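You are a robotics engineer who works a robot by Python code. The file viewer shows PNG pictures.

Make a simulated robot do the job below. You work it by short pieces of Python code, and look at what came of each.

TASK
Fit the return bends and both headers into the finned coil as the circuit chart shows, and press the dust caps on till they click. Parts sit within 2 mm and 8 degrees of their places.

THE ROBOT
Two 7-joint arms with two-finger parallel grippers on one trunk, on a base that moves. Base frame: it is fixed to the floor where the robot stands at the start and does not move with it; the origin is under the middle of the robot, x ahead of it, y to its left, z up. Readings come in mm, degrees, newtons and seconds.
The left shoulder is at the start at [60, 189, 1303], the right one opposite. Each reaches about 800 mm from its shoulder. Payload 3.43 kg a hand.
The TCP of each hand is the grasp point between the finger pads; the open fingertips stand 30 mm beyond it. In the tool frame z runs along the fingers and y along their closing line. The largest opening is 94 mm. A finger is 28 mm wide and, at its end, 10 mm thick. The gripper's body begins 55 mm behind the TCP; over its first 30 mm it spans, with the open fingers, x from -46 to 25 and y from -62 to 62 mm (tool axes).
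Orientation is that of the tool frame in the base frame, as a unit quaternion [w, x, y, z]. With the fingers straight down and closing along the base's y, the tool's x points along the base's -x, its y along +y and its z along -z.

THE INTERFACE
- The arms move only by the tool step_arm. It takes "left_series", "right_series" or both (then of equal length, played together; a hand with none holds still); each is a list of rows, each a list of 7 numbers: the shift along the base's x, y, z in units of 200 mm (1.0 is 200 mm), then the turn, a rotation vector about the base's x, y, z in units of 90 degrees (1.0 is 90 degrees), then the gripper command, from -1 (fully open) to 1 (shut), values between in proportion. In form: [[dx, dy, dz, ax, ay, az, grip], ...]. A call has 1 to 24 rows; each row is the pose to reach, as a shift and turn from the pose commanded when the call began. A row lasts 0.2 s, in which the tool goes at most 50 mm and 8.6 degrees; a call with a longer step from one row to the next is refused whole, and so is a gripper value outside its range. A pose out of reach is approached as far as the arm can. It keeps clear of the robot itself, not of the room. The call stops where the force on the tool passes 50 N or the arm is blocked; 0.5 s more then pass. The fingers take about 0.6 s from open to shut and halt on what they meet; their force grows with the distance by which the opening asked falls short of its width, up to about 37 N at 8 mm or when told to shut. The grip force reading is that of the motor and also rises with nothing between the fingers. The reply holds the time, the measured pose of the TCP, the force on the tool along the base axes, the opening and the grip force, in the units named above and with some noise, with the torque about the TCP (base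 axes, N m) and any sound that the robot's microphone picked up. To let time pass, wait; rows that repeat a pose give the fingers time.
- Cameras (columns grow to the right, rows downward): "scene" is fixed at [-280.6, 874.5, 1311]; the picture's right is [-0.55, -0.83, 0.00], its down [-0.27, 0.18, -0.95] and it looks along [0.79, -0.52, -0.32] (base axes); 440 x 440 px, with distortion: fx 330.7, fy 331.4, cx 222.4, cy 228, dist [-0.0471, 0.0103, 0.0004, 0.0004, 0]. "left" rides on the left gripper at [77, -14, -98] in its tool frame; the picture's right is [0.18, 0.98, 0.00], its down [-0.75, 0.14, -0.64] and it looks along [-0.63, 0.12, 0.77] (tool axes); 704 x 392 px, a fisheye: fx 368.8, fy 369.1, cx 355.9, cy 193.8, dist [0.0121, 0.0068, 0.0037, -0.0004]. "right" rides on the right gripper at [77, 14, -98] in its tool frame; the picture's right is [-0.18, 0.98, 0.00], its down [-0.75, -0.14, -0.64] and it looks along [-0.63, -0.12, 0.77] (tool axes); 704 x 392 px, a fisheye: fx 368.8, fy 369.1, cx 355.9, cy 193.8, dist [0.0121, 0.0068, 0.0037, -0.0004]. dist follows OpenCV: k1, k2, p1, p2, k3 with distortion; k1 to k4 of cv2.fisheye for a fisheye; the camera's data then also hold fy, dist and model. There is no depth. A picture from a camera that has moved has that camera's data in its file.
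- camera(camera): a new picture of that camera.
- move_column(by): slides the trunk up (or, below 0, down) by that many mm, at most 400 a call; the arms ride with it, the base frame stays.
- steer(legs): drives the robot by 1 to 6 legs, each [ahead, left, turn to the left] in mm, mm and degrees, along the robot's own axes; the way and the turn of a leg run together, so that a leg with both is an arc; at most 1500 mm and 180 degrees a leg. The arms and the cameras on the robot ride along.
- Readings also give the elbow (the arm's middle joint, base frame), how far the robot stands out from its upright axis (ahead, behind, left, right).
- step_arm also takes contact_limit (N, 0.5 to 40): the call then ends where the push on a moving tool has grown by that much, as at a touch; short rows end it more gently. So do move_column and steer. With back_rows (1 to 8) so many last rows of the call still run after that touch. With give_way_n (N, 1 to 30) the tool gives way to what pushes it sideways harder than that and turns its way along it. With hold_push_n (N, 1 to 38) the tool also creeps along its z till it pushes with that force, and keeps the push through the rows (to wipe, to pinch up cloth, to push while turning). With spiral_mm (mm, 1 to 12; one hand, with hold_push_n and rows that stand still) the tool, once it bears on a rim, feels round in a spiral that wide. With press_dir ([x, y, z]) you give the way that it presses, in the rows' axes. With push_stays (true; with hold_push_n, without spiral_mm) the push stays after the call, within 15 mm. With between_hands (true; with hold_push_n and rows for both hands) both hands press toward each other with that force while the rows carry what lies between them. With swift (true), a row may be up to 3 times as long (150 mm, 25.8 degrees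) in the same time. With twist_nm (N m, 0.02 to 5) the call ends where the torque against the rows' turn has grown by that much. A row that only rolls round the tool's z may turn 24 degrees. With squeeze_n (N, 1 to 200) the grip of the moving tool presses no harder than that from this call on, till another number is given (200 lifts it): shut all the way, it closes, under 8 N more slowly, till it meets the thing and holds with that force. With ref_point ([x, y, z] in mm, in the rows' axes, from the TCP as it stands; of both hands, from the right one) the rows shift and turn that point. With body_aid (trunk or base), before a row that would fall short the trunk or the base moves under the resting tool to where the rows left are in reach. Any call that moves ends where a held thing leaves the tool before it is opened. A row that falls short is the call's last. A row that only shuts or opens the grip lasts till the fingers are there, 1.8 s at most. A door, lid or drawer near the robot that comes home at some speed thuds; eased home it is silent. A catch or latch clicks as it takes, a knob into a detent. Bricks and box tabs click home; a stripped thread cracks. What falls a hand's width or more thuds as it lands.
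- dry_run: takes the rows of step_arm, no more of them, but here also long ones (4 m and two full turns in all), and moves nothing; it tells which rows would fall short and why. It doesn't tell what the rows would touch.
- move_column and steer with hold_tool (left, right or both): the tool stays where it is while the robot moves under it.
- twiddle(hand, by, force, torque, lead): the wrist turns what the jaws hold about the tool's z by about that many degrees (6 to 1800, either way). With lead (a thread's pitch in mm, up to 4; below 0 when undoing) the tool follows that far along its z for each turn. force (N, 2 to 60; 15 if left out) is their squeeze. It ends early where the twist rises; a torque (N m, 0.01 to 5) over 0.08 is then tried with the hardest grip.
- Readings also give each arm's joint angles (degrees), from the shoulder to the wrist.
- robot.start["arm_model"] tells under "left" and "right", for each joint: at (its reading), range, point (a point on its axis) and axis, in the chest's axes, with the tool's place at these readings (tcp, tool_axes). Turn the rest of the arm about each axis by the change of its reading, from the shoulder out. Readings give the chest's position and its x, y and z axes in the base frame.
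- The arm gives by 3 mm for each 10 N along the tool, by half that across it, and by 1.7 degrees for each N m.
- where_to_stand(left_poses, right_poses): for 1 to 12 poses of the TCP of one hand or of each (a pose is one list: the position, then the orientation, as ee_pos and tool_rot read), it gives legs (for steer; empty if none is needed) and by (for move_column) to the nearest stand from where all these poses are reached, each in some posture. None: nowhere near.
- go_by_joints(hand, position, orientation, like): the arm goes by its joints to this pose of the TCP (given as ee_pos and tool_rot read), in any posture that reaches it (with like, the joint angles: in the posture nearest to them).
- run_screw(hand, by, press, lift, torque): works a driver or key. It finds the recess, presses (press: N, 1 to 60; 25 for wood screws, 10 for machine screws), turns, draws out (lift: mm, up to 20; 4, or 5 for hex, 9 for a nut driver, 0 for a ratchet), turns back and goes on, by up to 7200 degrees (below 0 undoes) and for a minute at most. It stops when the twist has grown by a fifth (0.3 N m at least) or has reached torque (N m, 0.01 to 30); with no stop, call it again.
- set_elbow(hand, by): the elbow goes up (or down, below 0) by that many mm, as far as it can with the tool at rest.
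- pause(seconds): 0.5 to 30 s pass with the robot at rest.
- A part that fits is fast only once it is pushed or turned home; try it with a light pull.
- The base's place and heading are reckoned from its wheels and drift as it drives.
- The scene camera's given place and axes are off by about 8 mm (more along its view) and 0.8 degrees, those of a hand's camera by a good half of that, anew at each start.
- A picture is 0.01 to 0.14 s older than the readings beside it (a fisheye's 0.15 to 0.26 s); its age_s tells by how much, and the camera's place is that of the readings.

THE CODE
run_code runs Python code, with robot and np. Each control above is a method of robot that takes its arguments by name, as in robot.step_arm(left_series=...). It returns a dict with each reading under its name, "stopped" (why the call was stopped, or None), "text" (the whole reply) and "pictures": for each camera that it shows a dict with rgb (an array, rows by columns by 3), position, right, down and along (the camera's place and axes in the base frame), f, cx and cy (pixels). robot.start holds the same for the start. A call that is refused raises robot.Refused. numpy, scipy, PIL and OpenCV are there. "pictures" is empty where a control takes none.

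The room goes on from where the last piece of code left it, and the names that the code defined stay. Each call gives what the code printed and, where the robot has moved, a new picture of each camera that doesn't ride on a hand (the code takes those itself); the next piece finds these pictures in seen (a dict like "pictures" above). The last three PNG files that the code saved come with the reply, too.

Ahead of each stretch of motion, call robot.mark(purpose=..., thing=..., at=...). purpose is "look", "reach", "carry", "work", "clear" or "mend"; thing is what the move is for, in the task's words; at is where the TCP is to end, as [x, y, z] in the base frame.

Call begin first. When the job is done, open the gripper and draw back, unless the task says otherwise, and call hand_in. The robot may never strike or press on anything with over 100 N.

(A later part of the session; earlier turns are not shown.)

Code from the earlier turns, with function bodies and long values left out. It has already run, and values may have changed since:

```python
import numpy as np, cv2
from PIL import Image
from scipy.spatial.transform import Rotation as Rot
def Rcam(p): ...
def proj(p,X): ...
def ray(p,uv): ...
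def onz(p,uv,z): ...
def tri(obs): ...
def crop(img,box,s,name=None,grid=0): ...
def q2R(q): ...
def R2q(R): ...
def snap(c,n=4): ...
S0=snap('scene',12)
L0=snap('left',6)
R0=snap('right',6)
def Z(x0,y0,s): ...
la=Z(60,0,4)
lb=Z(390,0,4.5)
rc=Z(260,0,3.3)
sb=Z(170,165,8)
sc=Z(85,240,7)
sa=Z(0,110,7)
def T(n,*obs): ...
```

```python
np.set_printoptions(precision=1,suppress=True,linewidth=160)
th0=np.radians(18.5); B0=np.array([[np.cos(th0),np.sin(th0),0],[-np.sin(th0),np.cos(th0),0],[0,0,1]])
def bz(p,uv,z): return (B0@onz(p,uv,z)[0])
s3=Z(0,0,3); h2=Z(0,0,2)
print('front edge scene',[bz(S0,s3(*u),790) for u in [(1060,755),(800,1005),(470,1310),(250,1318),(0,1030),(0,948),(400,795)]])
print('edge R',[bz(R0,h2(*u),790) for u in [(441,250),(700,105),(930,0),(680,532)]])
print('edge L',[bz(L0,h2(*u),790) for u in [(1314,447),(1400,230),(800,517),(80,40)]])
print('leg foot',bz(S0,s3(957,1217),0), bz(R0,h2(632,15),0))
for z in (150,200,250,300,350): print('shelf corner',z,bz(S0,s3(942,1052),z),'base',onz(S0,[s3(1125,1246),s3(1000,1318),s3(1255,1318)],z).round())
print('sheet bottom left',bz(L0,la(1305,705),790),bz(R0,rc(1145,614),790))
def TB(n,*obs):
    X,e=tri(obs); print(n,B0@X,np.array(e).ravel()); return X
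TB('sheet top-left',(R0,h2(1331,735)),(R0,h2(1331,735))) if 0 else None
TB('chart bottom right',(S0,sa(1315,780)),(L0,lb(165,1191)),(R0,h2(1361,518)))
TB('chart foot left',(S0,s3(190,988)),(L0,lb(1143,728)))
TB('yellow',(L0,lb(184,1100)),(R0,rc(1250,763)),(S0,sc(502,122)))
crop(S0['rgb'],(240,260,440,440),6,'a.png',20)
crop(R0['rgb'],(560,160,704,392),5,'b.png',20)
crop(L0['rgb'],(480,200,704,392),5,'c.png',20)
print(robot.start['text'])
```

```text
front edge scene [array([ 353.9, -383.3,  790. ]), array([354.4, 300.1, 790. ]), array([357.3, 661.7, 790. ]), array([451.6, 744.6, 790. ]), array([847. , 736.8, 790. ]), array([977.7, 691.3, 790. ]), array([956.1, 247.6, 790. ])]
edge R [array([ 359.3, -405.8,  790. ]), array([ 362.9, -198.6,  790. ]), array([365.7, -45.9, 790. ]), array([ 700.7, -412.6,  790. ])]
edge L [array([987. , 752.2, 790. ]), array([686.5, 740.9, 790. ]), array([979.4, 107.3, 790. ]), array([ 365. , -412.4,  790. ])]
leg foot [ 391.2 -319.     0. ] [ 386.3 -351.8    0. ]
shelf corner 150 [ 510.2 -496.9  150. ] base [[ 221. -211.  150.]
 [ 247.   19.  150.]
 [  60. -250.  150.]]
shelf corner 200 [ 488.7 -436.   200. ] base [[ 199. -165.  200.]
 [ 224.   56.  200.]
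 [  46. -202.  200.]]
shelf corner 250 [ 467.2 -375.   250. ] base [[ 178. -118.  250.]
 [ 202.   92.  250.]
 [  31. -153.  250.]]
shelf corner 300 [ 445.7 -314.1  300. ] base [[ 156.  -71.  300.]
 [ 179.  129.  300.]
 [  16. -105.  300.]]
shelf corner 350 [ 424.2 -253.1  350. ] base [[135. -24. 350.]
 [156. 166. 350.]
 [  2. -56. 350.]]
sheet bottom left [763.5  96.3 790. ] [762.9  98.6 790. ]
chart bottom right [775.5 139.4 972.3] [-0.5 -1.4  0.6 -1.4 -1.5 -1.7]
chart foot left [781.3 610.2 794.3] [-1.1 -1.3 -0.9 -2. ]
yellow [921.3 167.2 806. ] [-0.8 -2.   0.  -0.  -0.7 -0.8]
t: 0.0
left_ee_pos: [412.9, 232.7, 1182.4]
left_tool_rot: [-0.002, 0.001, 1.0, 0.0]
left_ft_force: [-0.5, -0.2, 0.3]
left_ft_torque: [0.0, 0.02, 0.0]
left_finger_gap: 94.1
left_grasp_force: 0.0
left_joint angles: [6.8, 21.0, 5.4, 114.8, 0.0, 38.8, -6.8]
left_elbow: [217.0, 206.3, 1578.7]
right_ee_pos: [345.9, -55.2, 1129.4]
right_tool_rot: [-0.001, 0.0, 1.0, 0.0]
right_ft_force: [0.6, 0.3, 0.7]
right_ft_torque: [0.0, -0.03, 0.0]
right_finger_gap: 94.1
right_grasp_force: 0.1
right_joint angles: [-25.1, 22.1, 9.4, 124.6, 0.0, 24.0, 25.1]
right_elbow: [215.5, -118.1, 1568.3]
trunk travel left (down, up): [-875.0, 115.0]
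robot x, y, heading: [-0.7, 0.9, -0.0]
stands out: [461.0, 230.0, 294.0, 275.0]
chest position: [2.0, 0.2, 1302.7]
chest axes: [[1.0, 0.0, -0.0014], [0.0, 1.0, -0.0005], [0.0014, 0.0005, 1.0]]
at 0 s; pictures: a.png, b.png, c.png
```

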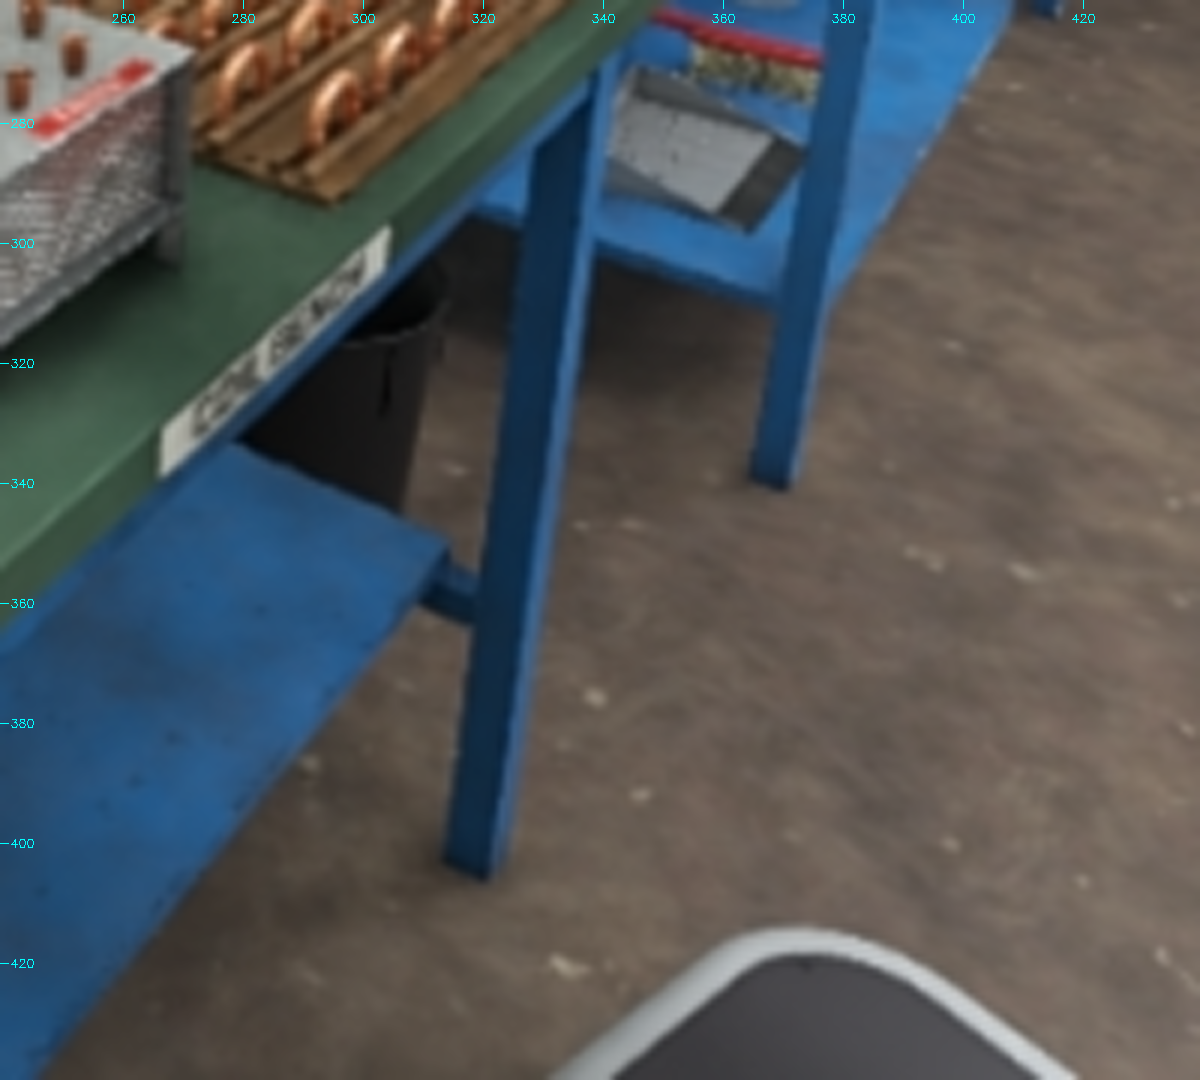

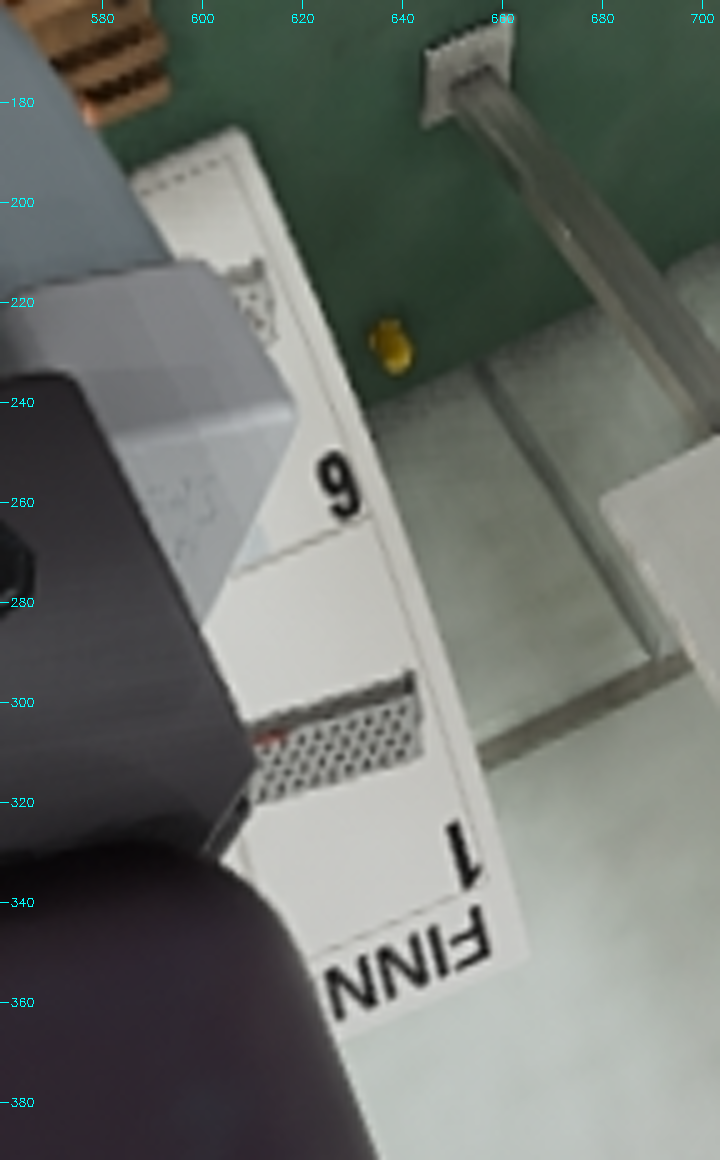

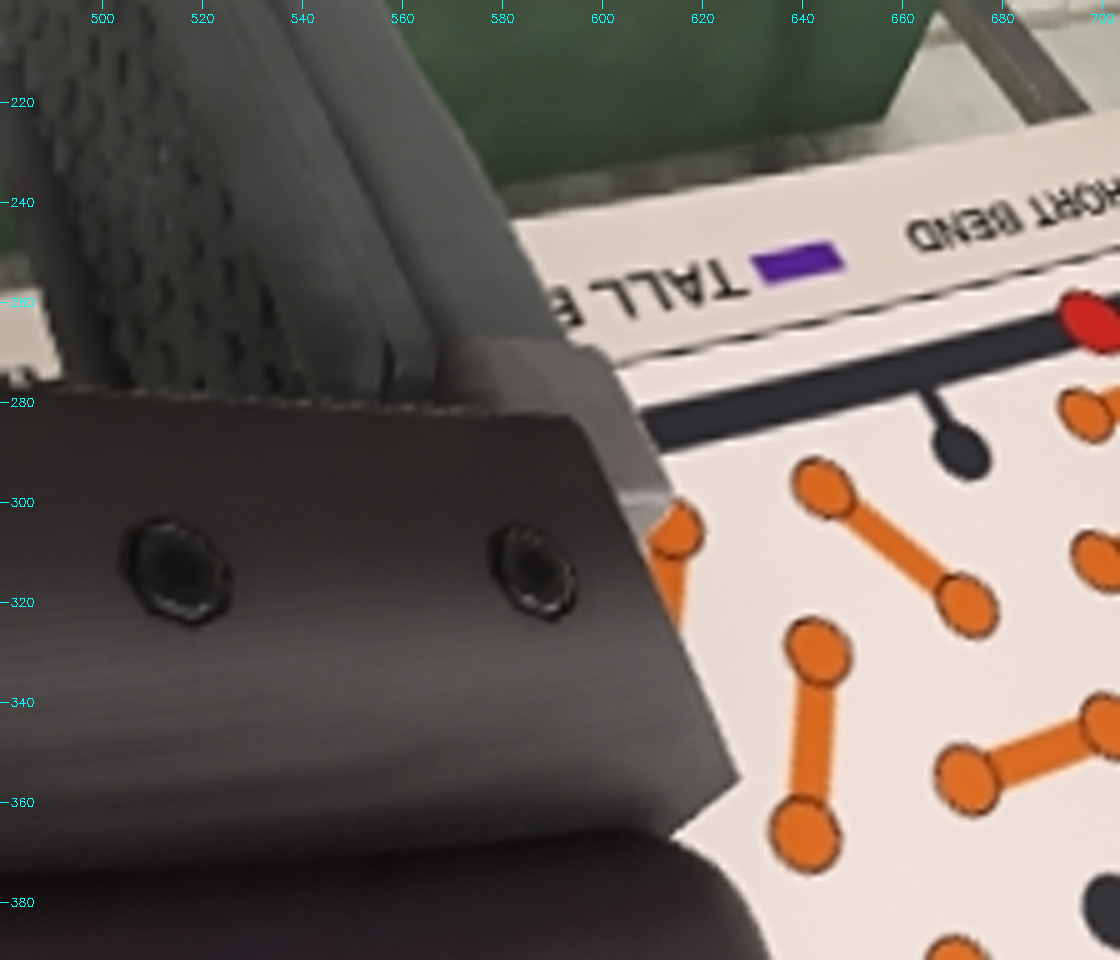

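```python
lc=Z(480,200,5); rb=Z(560,160,5)
pts=[TB('r3c3',(S0,sa(704,711)),(L0,lc(961,451))),TB('r3c4',(S0,sa(817,685)),(L0,lc(823,488))),TB('r2c3',(S0,sa(751,587)),(L0,lc(967,605))),
TB('r2c4',(S0,sa(862,565)),(L0,lc(818,651))),TB('r1c5',(S0,sa(906,446)),(L0,lc(805,833))),TB('r1c4',(S0,sa(798,464)),(L0,lc(968,779))),TB('purple',(S0,sa(763,881)),(L0,lc(797,262))),TB('r3c2',(S0,sa(580,741)),(L0,lc(1086,414)))]
pts=np.array(pts)@B0.T
cf=np.polyfit(pts[:,2],pts[:,0],1); print(cf*1000)
def onplane(p,uv,P0,n):
    d=B0@ray(p,uv)[0]; o=B0@p['position']; return o+d*((P0-o)@n)/(d@n)
n=np.array([1,0,-cf[0]]); P0=np.array([cf[1],0,0])
for nm,u in dict(TR=(1300,72),BR=(1315,780),BL=(195,1148),TL=(0,85)).items(): print(nm,onplane(S0,sa(*u),P0,n))
TB('sheet 6',(S0,sb(168,540)),(L0,la(1290,1016)),(R0,rb(339,486)))
TB('sheet 7',(S0,sb(285,500)),(L0,la(1078,1024)))
TB('sheet step1 coil',(S0,sb(212,390)),(R0,rb(250,725)))
# sheet left edge at l=97
print('sheet TL',onplane(R0,rb(528,958),np.array([0,97,0]),np.array([0,1,0])))
for l in (-300,-330,-360): print('sheet TR',onplane(S0,sb(542,84),np.array([0,l,0]),np.array([0,1,0])))
print('sheet foot',bz(S0,sc(562,96),790),bz(S0,sc(670,55),790))
print('post foot',[bz(L0,lb(*u),793) for u in [(208,772),(315,764),(313,850),(210,857)]],[bz(L0,lb(*u),793) for u in [(234,820),(286,815)]])
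print('wall',[bz(L0,lb(*u),790) for u in [(60,1165),(300,1140),(600,1063),(1200,1005)]])
print('cap base',bz(L0,lb(181,1075),790),bz(R0,rb(388,334),790),bz(S0,sc(503,152),790))
```

```text
r3c3 [ 770.1  466.9 1081.4] [-0.7 -1.6 -1.1 -3.1]
r3c4 [ 770.8  417.1 1080.5] [-0.7 -1.6 -1.1 -3.2]
r2c3 [ 769.6  441.6 1124.3] [-0.7 -1.8 -1.3 -3.6]
r2c4 [ 770.3  391.6 1123.9] [-0.6 -1.7 -1.3 -3.8]
r1c5 [ 769.7  366.2 1167.2] [-0.5 -1.9 -1.3 -4.2]
r1c4 [ 768.8  416.3 1167.6] [-0.6 -2.1 -1.4 -4.3]
purple [ 771.2  450.2 1008.6] [-0.7 -1.3 -1.  -2.5]
r3c2 [ 769.3  517.2 1081.9] [-0.8 -1.7 -1.2 -3. ]
[   -11.1 782280.7]
TR [ 767.8  139.3 1299.2]
BR [771.5 141.2 968.5]
BL [771.4 666.4 974.9]
TL [ 767.7  662.6 1304.2]
sheet 6 [821.1  79.1 904.7] [-0.6 -1.1  0.2 -2.1 -0.9 -0.7]
sheet 7 [822.3  -6.  898.9] [-0.5 -0.5 -0.6 -1.5]
sheet step1 coil [844.8  19.5 959.3] [-0.4 -1.2 -0.9 -2.6]
sheet TL [ 924.5   97.  1058.2]
sheet TR [ 878.5 -300.  1055.3]
sheet TR [ 899.9 -330.  1049. ]
sheet TR [ 921.2 -360.  1042.7]
sheet foot [942.7 101.3 790. ] [938.   18.9 790. ]
post foot [array([762.3, 180.3, 793. ]), array([763.7, 221.2, 793. ]), array([805.5, 222. , 793. ]), array([803.5, 181. , 793. ])] [array([786.4, 190.3, 793. ]), array([786.6, 210.6, 793. ])]
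wall [array([981.3, 113.9, 790. ]), array([982.4, 226.2, 790. ]), array([955.3, 369.7, 790. ]), array([985.6, 749.8, 790. ])]
cap base [928.7 169.8 790. ] [928.5 173.6 790. ] [910.7 173.6 790. ]
at 0 s; pictures: none, as the robot has not moved
```

```python
def Rdown(psi):  # tool x azimuth psi (deg, base frame), fingers down
    c,s=np.cos(np.radians(psi)),np.sin(np.radians(psi))
    return np.array([[c,s,0],[s,-c,0],[0,0,-1.]])
cur=dict(left=(np.array(robot.start['left_ee_pos']),Rdown(180)),right=(np.array(robot.start['right_ee_pos']),Rdown(180)))
def row(p0,R0_,p,R,g): return list((np.array(p)-p0)/200)+list(Rot.from_matrix(R@R0_.T).as_rotvec()/(np.pi/2))+[g]
def test(shift,poses):
    p0,Rr=cur['left']
    rows=[row(p0,Rr,B0.T@np.array(p[:3],float)-np.array([*shift,0]),Rdown(p[3]+18.5),0) for p in poses]
    rr=[row(*cur['right'],[200,-430,1130],Rdown(180-45),-1)]*len(rows)
    r=robot.dry_run(left_series=rows,right_series=rr); print(r['text'])
for shift in [(160,0),(180,0)]:
    print('shoulder',B0@np.array([shift[0]+60,shift[1]+189,0]))
    test(shift,[(500,300,1100,200),(480,100,1020,270),(417,15,950,270),(417,15,850,270),(417,15,950,270),(455,239,1020,270),(455,239,960,270),(513,565,1020,210),(513,565,960,210)])
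    test(shift,[(500,300,1100,200),(480,100,1020,270),(417,-288,950,270),(417,-288,850,270),(700,-146,880,270),(700,-146,1060,270),(572,419,1060,270),(501,-372,900,240),(501,-372,820,240)])
```

```text
shoulder [268.6 109.4   0. ]
every row is in reach
left hand would fall short: row 9 (row 9: the arm would meet the robot's body; short by 24.0 mm and 0.0 degrees; no clear posture reaches the last pose from here; it does with the base 200.0 mm ahead and 0.0 to the left; with body_aid the robot looks for a place from which the rows are in reach)
shoulder [287.6 103.1   0. ]
every row is in reach
every row is in reach
at 0 s; pictures: scene
```

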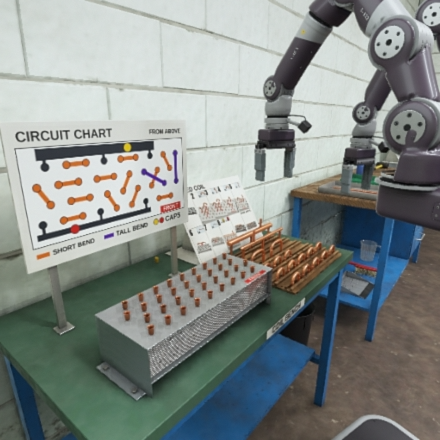

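```python
s6=Z(240,260,6)
TB('shelf corner',(S0,s6(445,541)),(R0,rc(178,178)))
TB('leg foot',(S0,s6(488,880)),(R0,rc(185,25)))
crop(R0['rgb'],(250,0,460,110),6,'a.png',20)
for z in (140,160,180,200,220): print(z,onz(S0,[s6(555,1078),s6(650,1003),s6(740,938),s6(810,928),s6(900,955),s6(1000,1020),s6(1075,1078)],z)[:,:2].round().tolist())
```

```text
shelf corner [ 466.6 -378.2  250.9] [0.3 0.1 0.4 0.4]
leg foot [ 391.4 -359.4  -41.2] [0.1 0.  0.1 0.1]
140 [[253.0, 15.0], [253.0, -82.0], [251.0, -176.0], [228.0, -224.0], [179.0, -255.0], [112.0, -263.0], [61.0, -261.0]]
160 [[244.0, 30.0], [244.0, -65.0], [241.0, -158.0], [219.0, -205.0], [171.0, -236.0], [105.0, -243.0], [55.0, -242.0]]
180 [[235.0, 45.0], [235.0, -49.0], [232.0, -140.0], [210.0, -186.0], [163.0, -216.0], [99.0, -224.0], [49.0, -222.0]]
200 [[226.0, 59.0], [226.0, -33.0], [223.0, -122.0], [202.0, -168.0], [155.0, -197.0], [92.0, -204.0], [44.0, -203.0]]
220 [[216.0, 74.0], [217.0, -16.0], [214.0, -105.0], [193.0, -149.0], [148.0, -178.0], [85.0, -185.0], [38.0, -184.0]]
at 0 s; pictures: a.png
```

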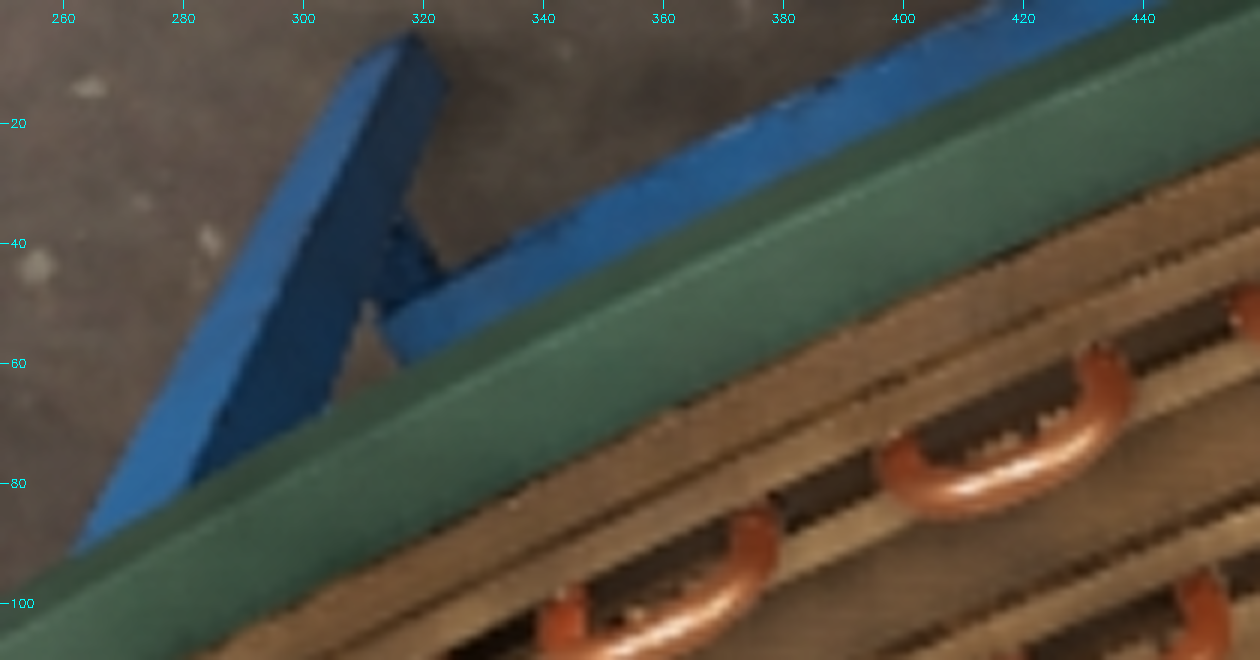

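```python
robot.mark(purpose="reach",thing="return bends",at=[593,233,1182])
r=robot.steer(legs=[[180,0,0]]); print(r['text'])
last=r
L1=snap('left',6); R1=snap('right',6)
crop(np.rot90(L1['rgb'],2),(0,0,704,392),2,'a.png'); crop(np.rot90(R1['rgb'],2),(0,0,704,392),2,'b.png')
```

```text
t: 2.2
left_ee_pos: [595.3, 229.4, 1182.3]
left_tool_rot: [-0.002, 0.001, 1.0, 0.0]
left_ft_force: [-0.3, -0.2, 0.4]
left_ft_torque: [-0.01, -0.02, -0.02]
left_finger_gap: 94.1
left_grasp_force: 0.0
left_joint angles: [6.9, 20.9, 5.4, 114.9, 0.0, 38.9, -6.9]
left_elbow: [398.4, 206.5, 1578.2]
right_ee_pos: [525.4, -56.0, 1129.8]
right_tool_rot: [-0.001, 0.001, 1.0, 0.0]
right_ft_force: [0.6, 0.5, 0.1]
right_ft_torque: [0.01, -0.02, 0.02]
right_finger_gap: 94.1
right_grasp_force: 0.1
right_joint angles: [-25.2, 22.0, 9.3, 124.7, 0.0, 24.1, 25.2]
right_elbow: [395.4, -119.7, 1568.0]
trunk travel left (down, up): [-875.0, 115.0]
robot x, y, heading: [177.4, -1.3, -0.3]
stands out: [461.0, 233.0, 294.0, 275.0]
chest position: [183.0, -0.8, 1302.1]
chest axes: [[1.0, -0.0023, -0.0021], [0.0023, 1.0, -0.0005], [0.0021, 0.0005, 1.0]]
at 2 s; pictures: scene, a.png, b.png
```

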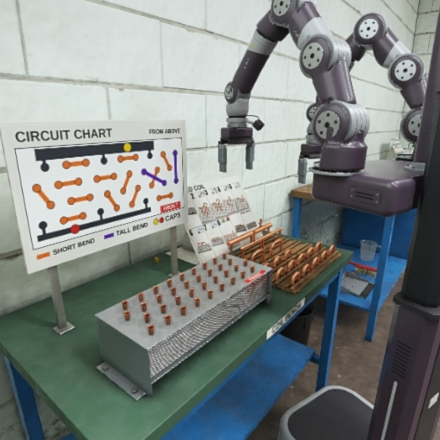

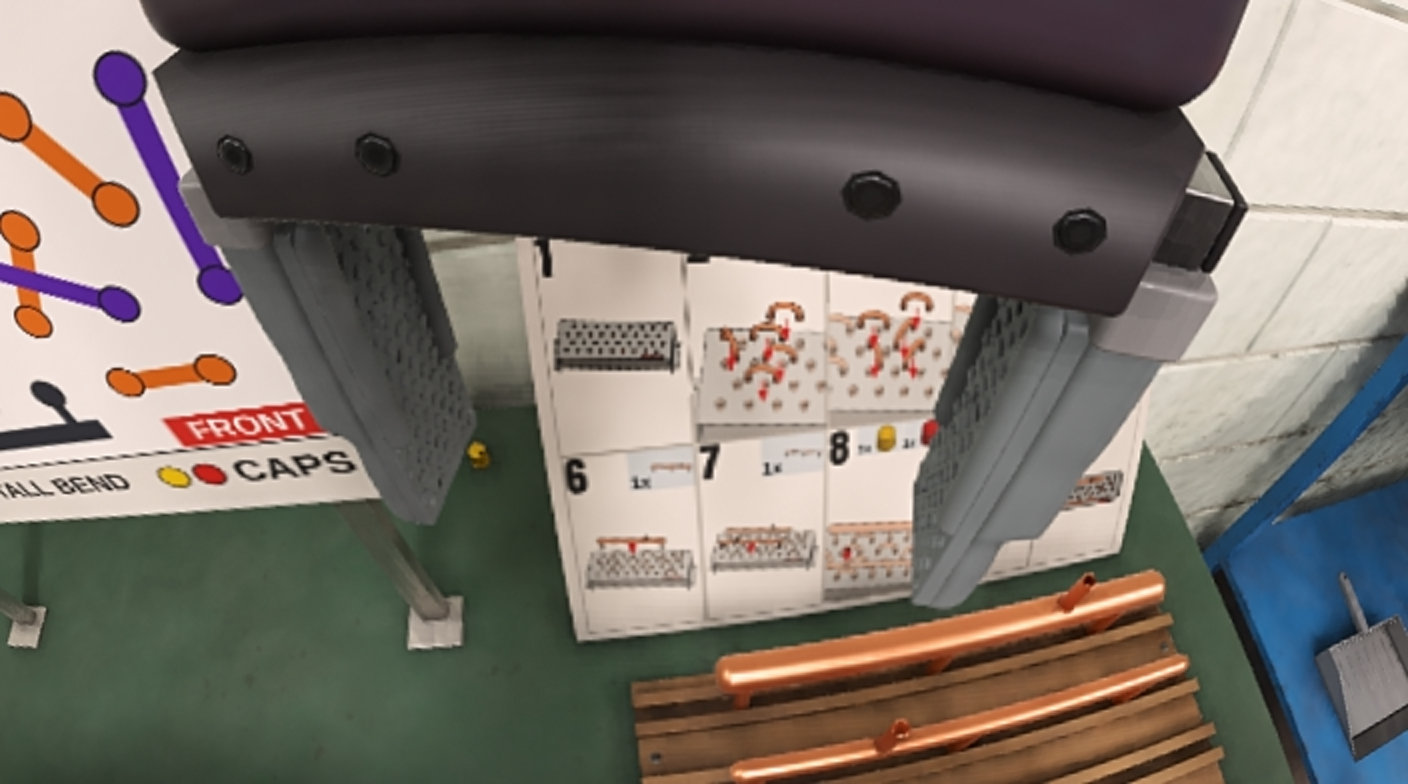

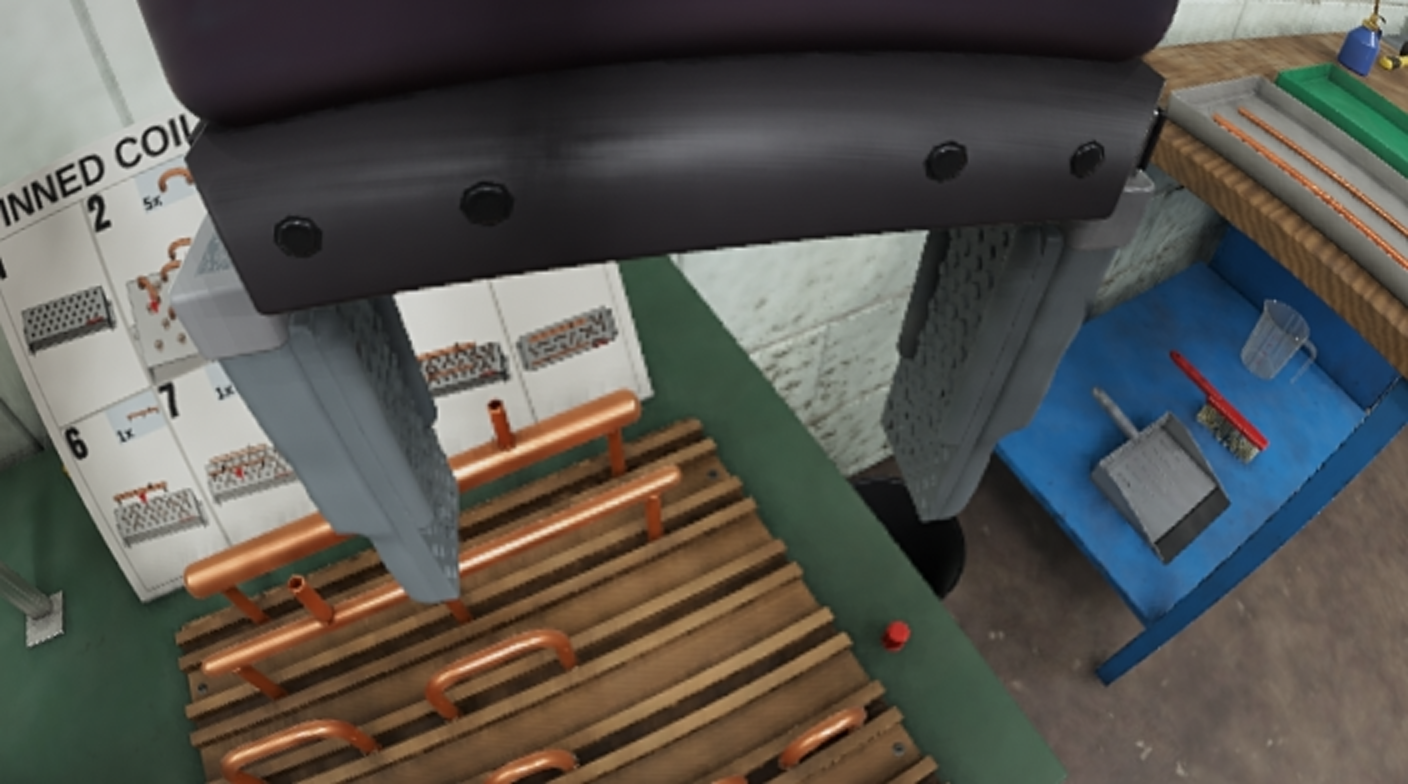

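```python
np.set_printoptions(precision=2,suppress=True,linewidth=170)
for i in range(6):
    p=robot.camera(camera='left')['pictures']['left']; print(p['position'],p['along']*100,p['right']*100)
print(L1['position'],L0['position'],R1['position'],R0['position'])
crop(np.rot90(L1['rgb'],2),(220,110,500,330),5,'a.png'); crop(np.rot90(L1['rgb'],2),(300,270,640,392),4,'b.png')
```

```text
[ 518.   215.6 1281.1] [ 62.97  11.78 -76.79] [-18.26  98.32   0.11]
[ 518.   215.6 1281.1] [ 62.97  11.78 -76.79] [-18.26  98.32   0.11]
[ 518.   215.6 1281.1] [ 62.97  11.78 -76.79] [-18.26  98.32   0.11]
[ 518.   215.6 1281.1] [ 62.97  11.78 -76.79] [-18.26  98.32   0.11]
[ 518.   215.6 1281.1] [ 62.97  11.78 -76.79] [-18.26  98.32   0.11]
[ 518.   215.6 1281.1] [ 62.97  11.78 -76.79] [-18.26  98.32   0.11]
[ 518.   215.6 1281.1] [ 337.7  216.3 1280.8] [ 449.8  -40.6 1228.2] [ 269.4  -40.1 1227.4]
at 2 s; pictures: a.png, b.png
```

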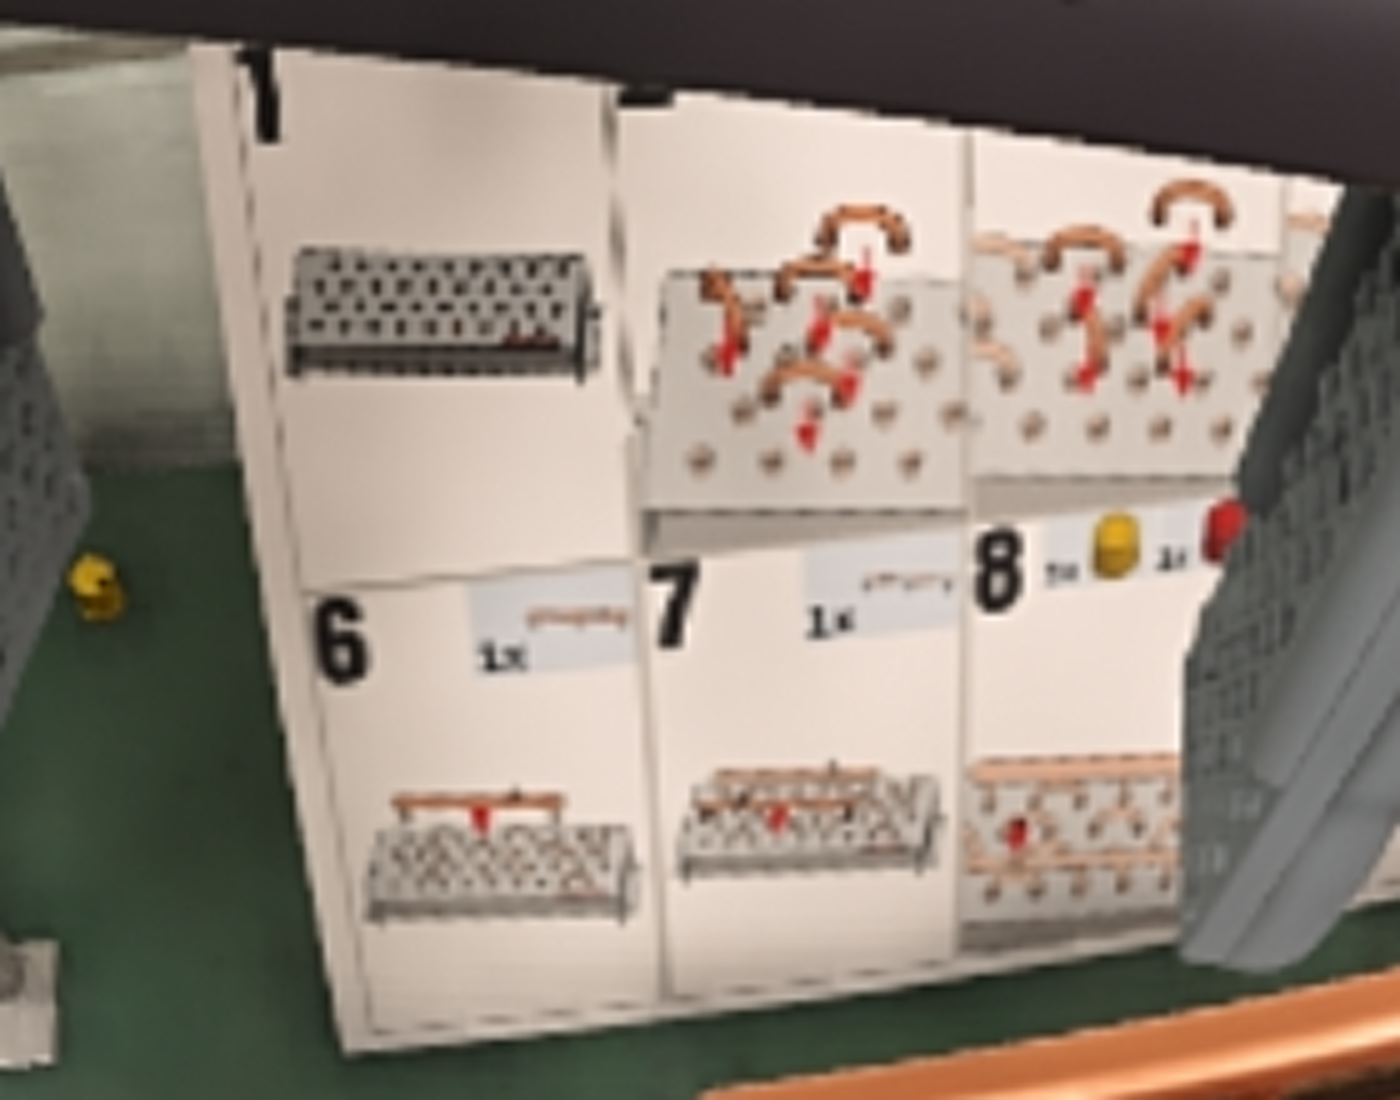

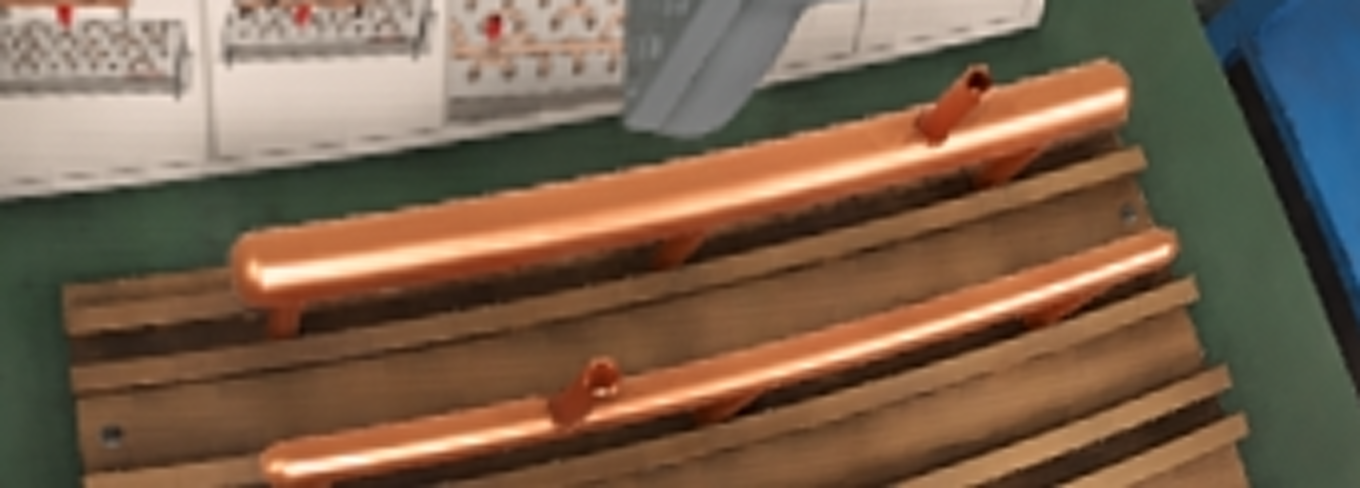

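```python
open('mot.py','w').write('''
from scipy.spatial.transform import Slerp
def W(a,l,z): return B0.T@np.array([a,l,z],float)
def RB(psi): return Rdown(psi+18.5)
def G(gap): return float(np.clip(1-2*gap/94.,-1,1))
def rounded(pts,rad):
    pts=[np.array(p,float) for p in pts]; out=[pts[0]]
    for i in range(1,len(pts)-1):
        a,b,c=pts[i-1:i+2]; la=np.linalg.norm(a-b); lc=np.linalg.norm(c-b)
        r=rad[i-1] if hasattr(rad,'__len__') else rad
        ra=min(r,la*(0.5 if i>1 else 0.9)); rc=min(r,lc*(0.5 if i<len(pts)-2 else 0.9))
        p=b+(a-b)/la*ra; q=b+(c-b)/lc*rc
        for t in np.linspace(0,1,15): out.append((1-t)**2*p+2*t*(1-t)*b+t*t*q)
    out.append(pts[-1]); return np.array(out)
def prof(n,acc=2.5):
    v=np.array([min(1,(i+.6)/acc,(n-i-.4)/acc) for i in range(n)]); return np.cumsum(v)/v.sum()
def plan(p0,R0_,g0,pts,R1,g1,rad=40,rw=(0,1),gw=(0,1),vmax=46,wmax=8.2,n=None):
    P=rounded([p0]+list(pts),rad); s=np.r_[0,np.cumsum(np.linalg.norm(np.diff(P,axis=0),axis=1))]; L=max(s[-1],1e-6)
    rv=Rot.from_matrix(R1@R0_.T).as_rotvec()
    for m in ([n] if n else range(1,60)):
        f=prof(m); Q=np.stack([np.interp(f*L,s,P[:,k]) for k in range(3)],1)
        fr=np.clip((f-rw[0])/(rw[1]-rw[0]),0,1); fg=np.clip((f-gw[0])/(gw[1]-gw[0]),0,1)
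        if np.diff(np.r_[0,f]).max()*L<=vmax and np.diff(np.r_[0,fr]).max()*np.degrees(np.linalg.norm(rv))<=wmax: break
    return [(Q[i],Rot.from_rotvec(rv*fr[i]).as_matrix()@R0_,g0+(g1-g0)*fg[i]) for i in range(m)]
def rows_of(h,poses): return [row(cmd[h][0],cmd[h][1],p,R,float(g)) for p,R,g in poses]
LOG=[]
def play(left=None,right=None,quiet=False,**kw):
    seq={h:s for h,s in (('left',left),('right',right)) if s}
    n=max(len(s) for s in seq.values())
    for h in seq: seq[h]=list(seq[h])+[seq[h][-1]]*(n-len(seq[h]))
    for i in range(0,n,24):
        a={h+'_series':rows_of(h,s[i:i+24]) for h,s in seq.items()}
        r=robot.step_arm(**a,**kw); LOG.append({k:v for k,v in r.items() if k!='pictures'})
        for h,s in seq.items(): cmd[h]=list(s[i:i+24][-1])
        if r['stopped']:
            for h in seq: cmd[h]=[np.array(r[h+'_ee_pos']),cmd[h][1],cmd[h][2]]
            break
    if not quiet:
        for h in seq: show(r,h)
    return r
def show(r,h='left'):
    std=('t:','left_','right_','trunk travel','robot x','stands out','chest ')
    extra=[x for x in r['text'].split('\\n') if not x.startswith(std)]
    print(h,'t',r['t'],'pos',B0@np.array(r[h+'_ee_pos']),'F',B0@np.array(r[h+'_ft_force']),'T',B0@np.array(r[h+'_ft_torque']),'gap',r[h+'_finger_gap'],r[h+'_grasp_force'],'| stop:',r['stopped'],extra)
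def go(h,pts,R1=None,g1=None,**kw):
    p0,R0_,g0=cmd[h]; return plan(p0,R0_,g0,pts,R0_ if R1 is None else R1,g0 if g1 is None else g1,**kw)
def dry(left=None,right=None):
    seq={h:s for h,s in (('left',left),('right',right)) if s}
    n=max(len(s) for s in seq.values())
    for h in seq: seq[h]=list(seq[h])+[seq[h][-1]]*(n-len(seq[h]))
    idx=np.unique(np.linspace(0,n-1,min(n,24)).round().astype(int))
    t=robot.dry_run(**{h+'_series':rows_of(h,[s[i] for i in idx]) for h,s in seq.items()})['text']
    return t
''')
exec(open('mot.py').read())
MR={'left':np.array([[0.184,0.9829,0],[-0.7541,0.1412,-0.6413],[-0.6303,0.118,0.7673]]).T,
    'right':np.array([[-0.184,0.9829,0],[-0.7541,-0.1412,-0.6413],[-0.6303,-0.118,0.7673]]).T}
for h in MR: U,_,V=np.linalg.svd(MR[h]); MR[h]=U@V
MT={'left':np.array([76.6,-14.3,-98.3]),'right':np.array([76.6,14.3,-98.3])}
def toolpose(p):
    h=p['cam']; R=Rcam(p)@MR[h].T; return p['position']-R@MT[h],R
for p in (L0,L1,R0,R1): t,R=toolpose(p); print(t,Rot.from_matrix(R@Rdown(180).T).as_rotvec(degrees=True))
cmd={'left':[toolpose(L1)[0],toolpose(L1)[1],-1.],'right':[toolpose(R1)[0],toolpose(R1)[1],-1.]}
l=go('left',[W(440,15,1070)],RB(270),G(34))
rr=go('right',[np.array([500,-270,1130.]),np.array([370,-450,1130.])],Rdown(135),-1,rad=120,n=len(l))
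print(len(l),dry(l,rr))
```

```text
[ 414.33  230.55 1182.52] [-0.05 -0.02  0.03]
[ 594.51  229.88 1182.73] [ 0.05  0.07 -0.08]
[ 345.96  -54.31 1129.06] [0.03 0.02 0.02]
[ 526.2   -55.27 1129.8 ] [-0.13  0.1  -0.11]
16 every row is in reach
at 2 s; pictures: scene
```

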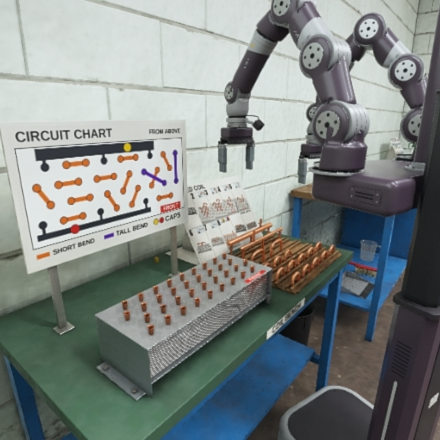

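```python
robot.mark(purpose="reach",thing="short return bend",at=list(W(417,15,850)))
r=play(l,rr)
PIC={}
PIC['A0']=p=snap('left',6); t,R=toolpose(p); print(B0@t,Rot.from_matrix(R@RB(270).T).as_rotvec(degrees=True),r['left_tool_rot'],r['left_joint angles'],r['chest position'])
crop(p['rgb'],(0,0,704,392),2,'a.png',50)
```

```text
left t 6.8 pos [ 439.1    13.89 1070.4 ] F [ 0.35 -0.85 -0.1 ] T [ 0.    0.   -0.02] gap 34.9 0.0 | stop: None ["left joints allow a turn about the tool's z of: [60.0, -180.0]", "right joints allow a turn about the tool's z of: [190.0, -150.0]"]
right t 6.8 pos [ 204.65 -544.37 1129.2 ] F [-0.6   0.73  0.4 ] T [0.   0.01 0.  ] gap 94.1 0.1 | stop: None ["left joints allow a turn about the tool's z of: [60.0, -180.0]", "right joints allow a turn about the tool's z of: [190.0, -150.0]"]
[ 438.37   14.31 1070.21] [ 0.13  0.08 -0.07] [-0.001, 0.811, -0.585, -0.001] [-11.0, 4.4, 39.6, 137.6, 1.6, -1.6, 118.0] [180.4, -2.9, 1297.6]
at 7 s; pictures: scene, a.png
```

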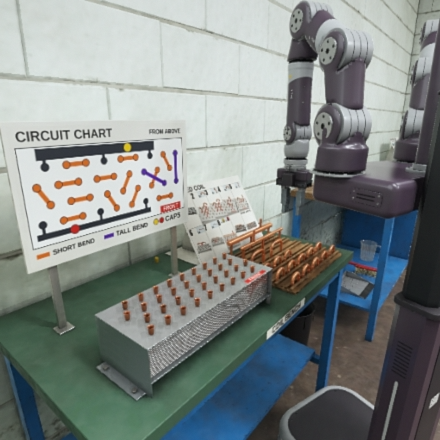

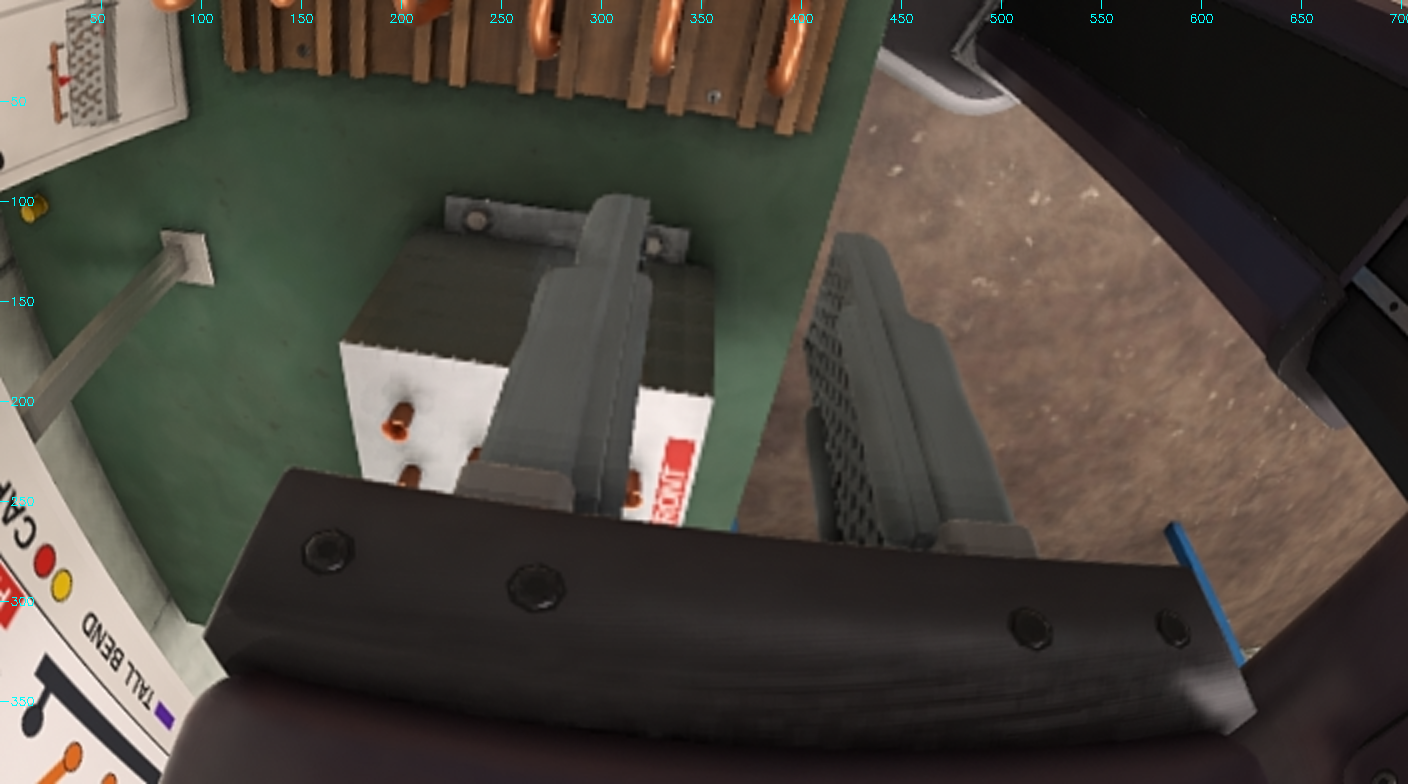

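```python
p=PIC['A0']
crop(p['rgb'],(0,0,230,160),6,'a.png',20); crop(p['rgb'],(200,0,430,160),6,'b.png',20); crop(p['rgb'],(160,90,460,270),4.6,'c.png',20)
```

```text
at 7 s; pictures: a.png, b.png, c.png
```

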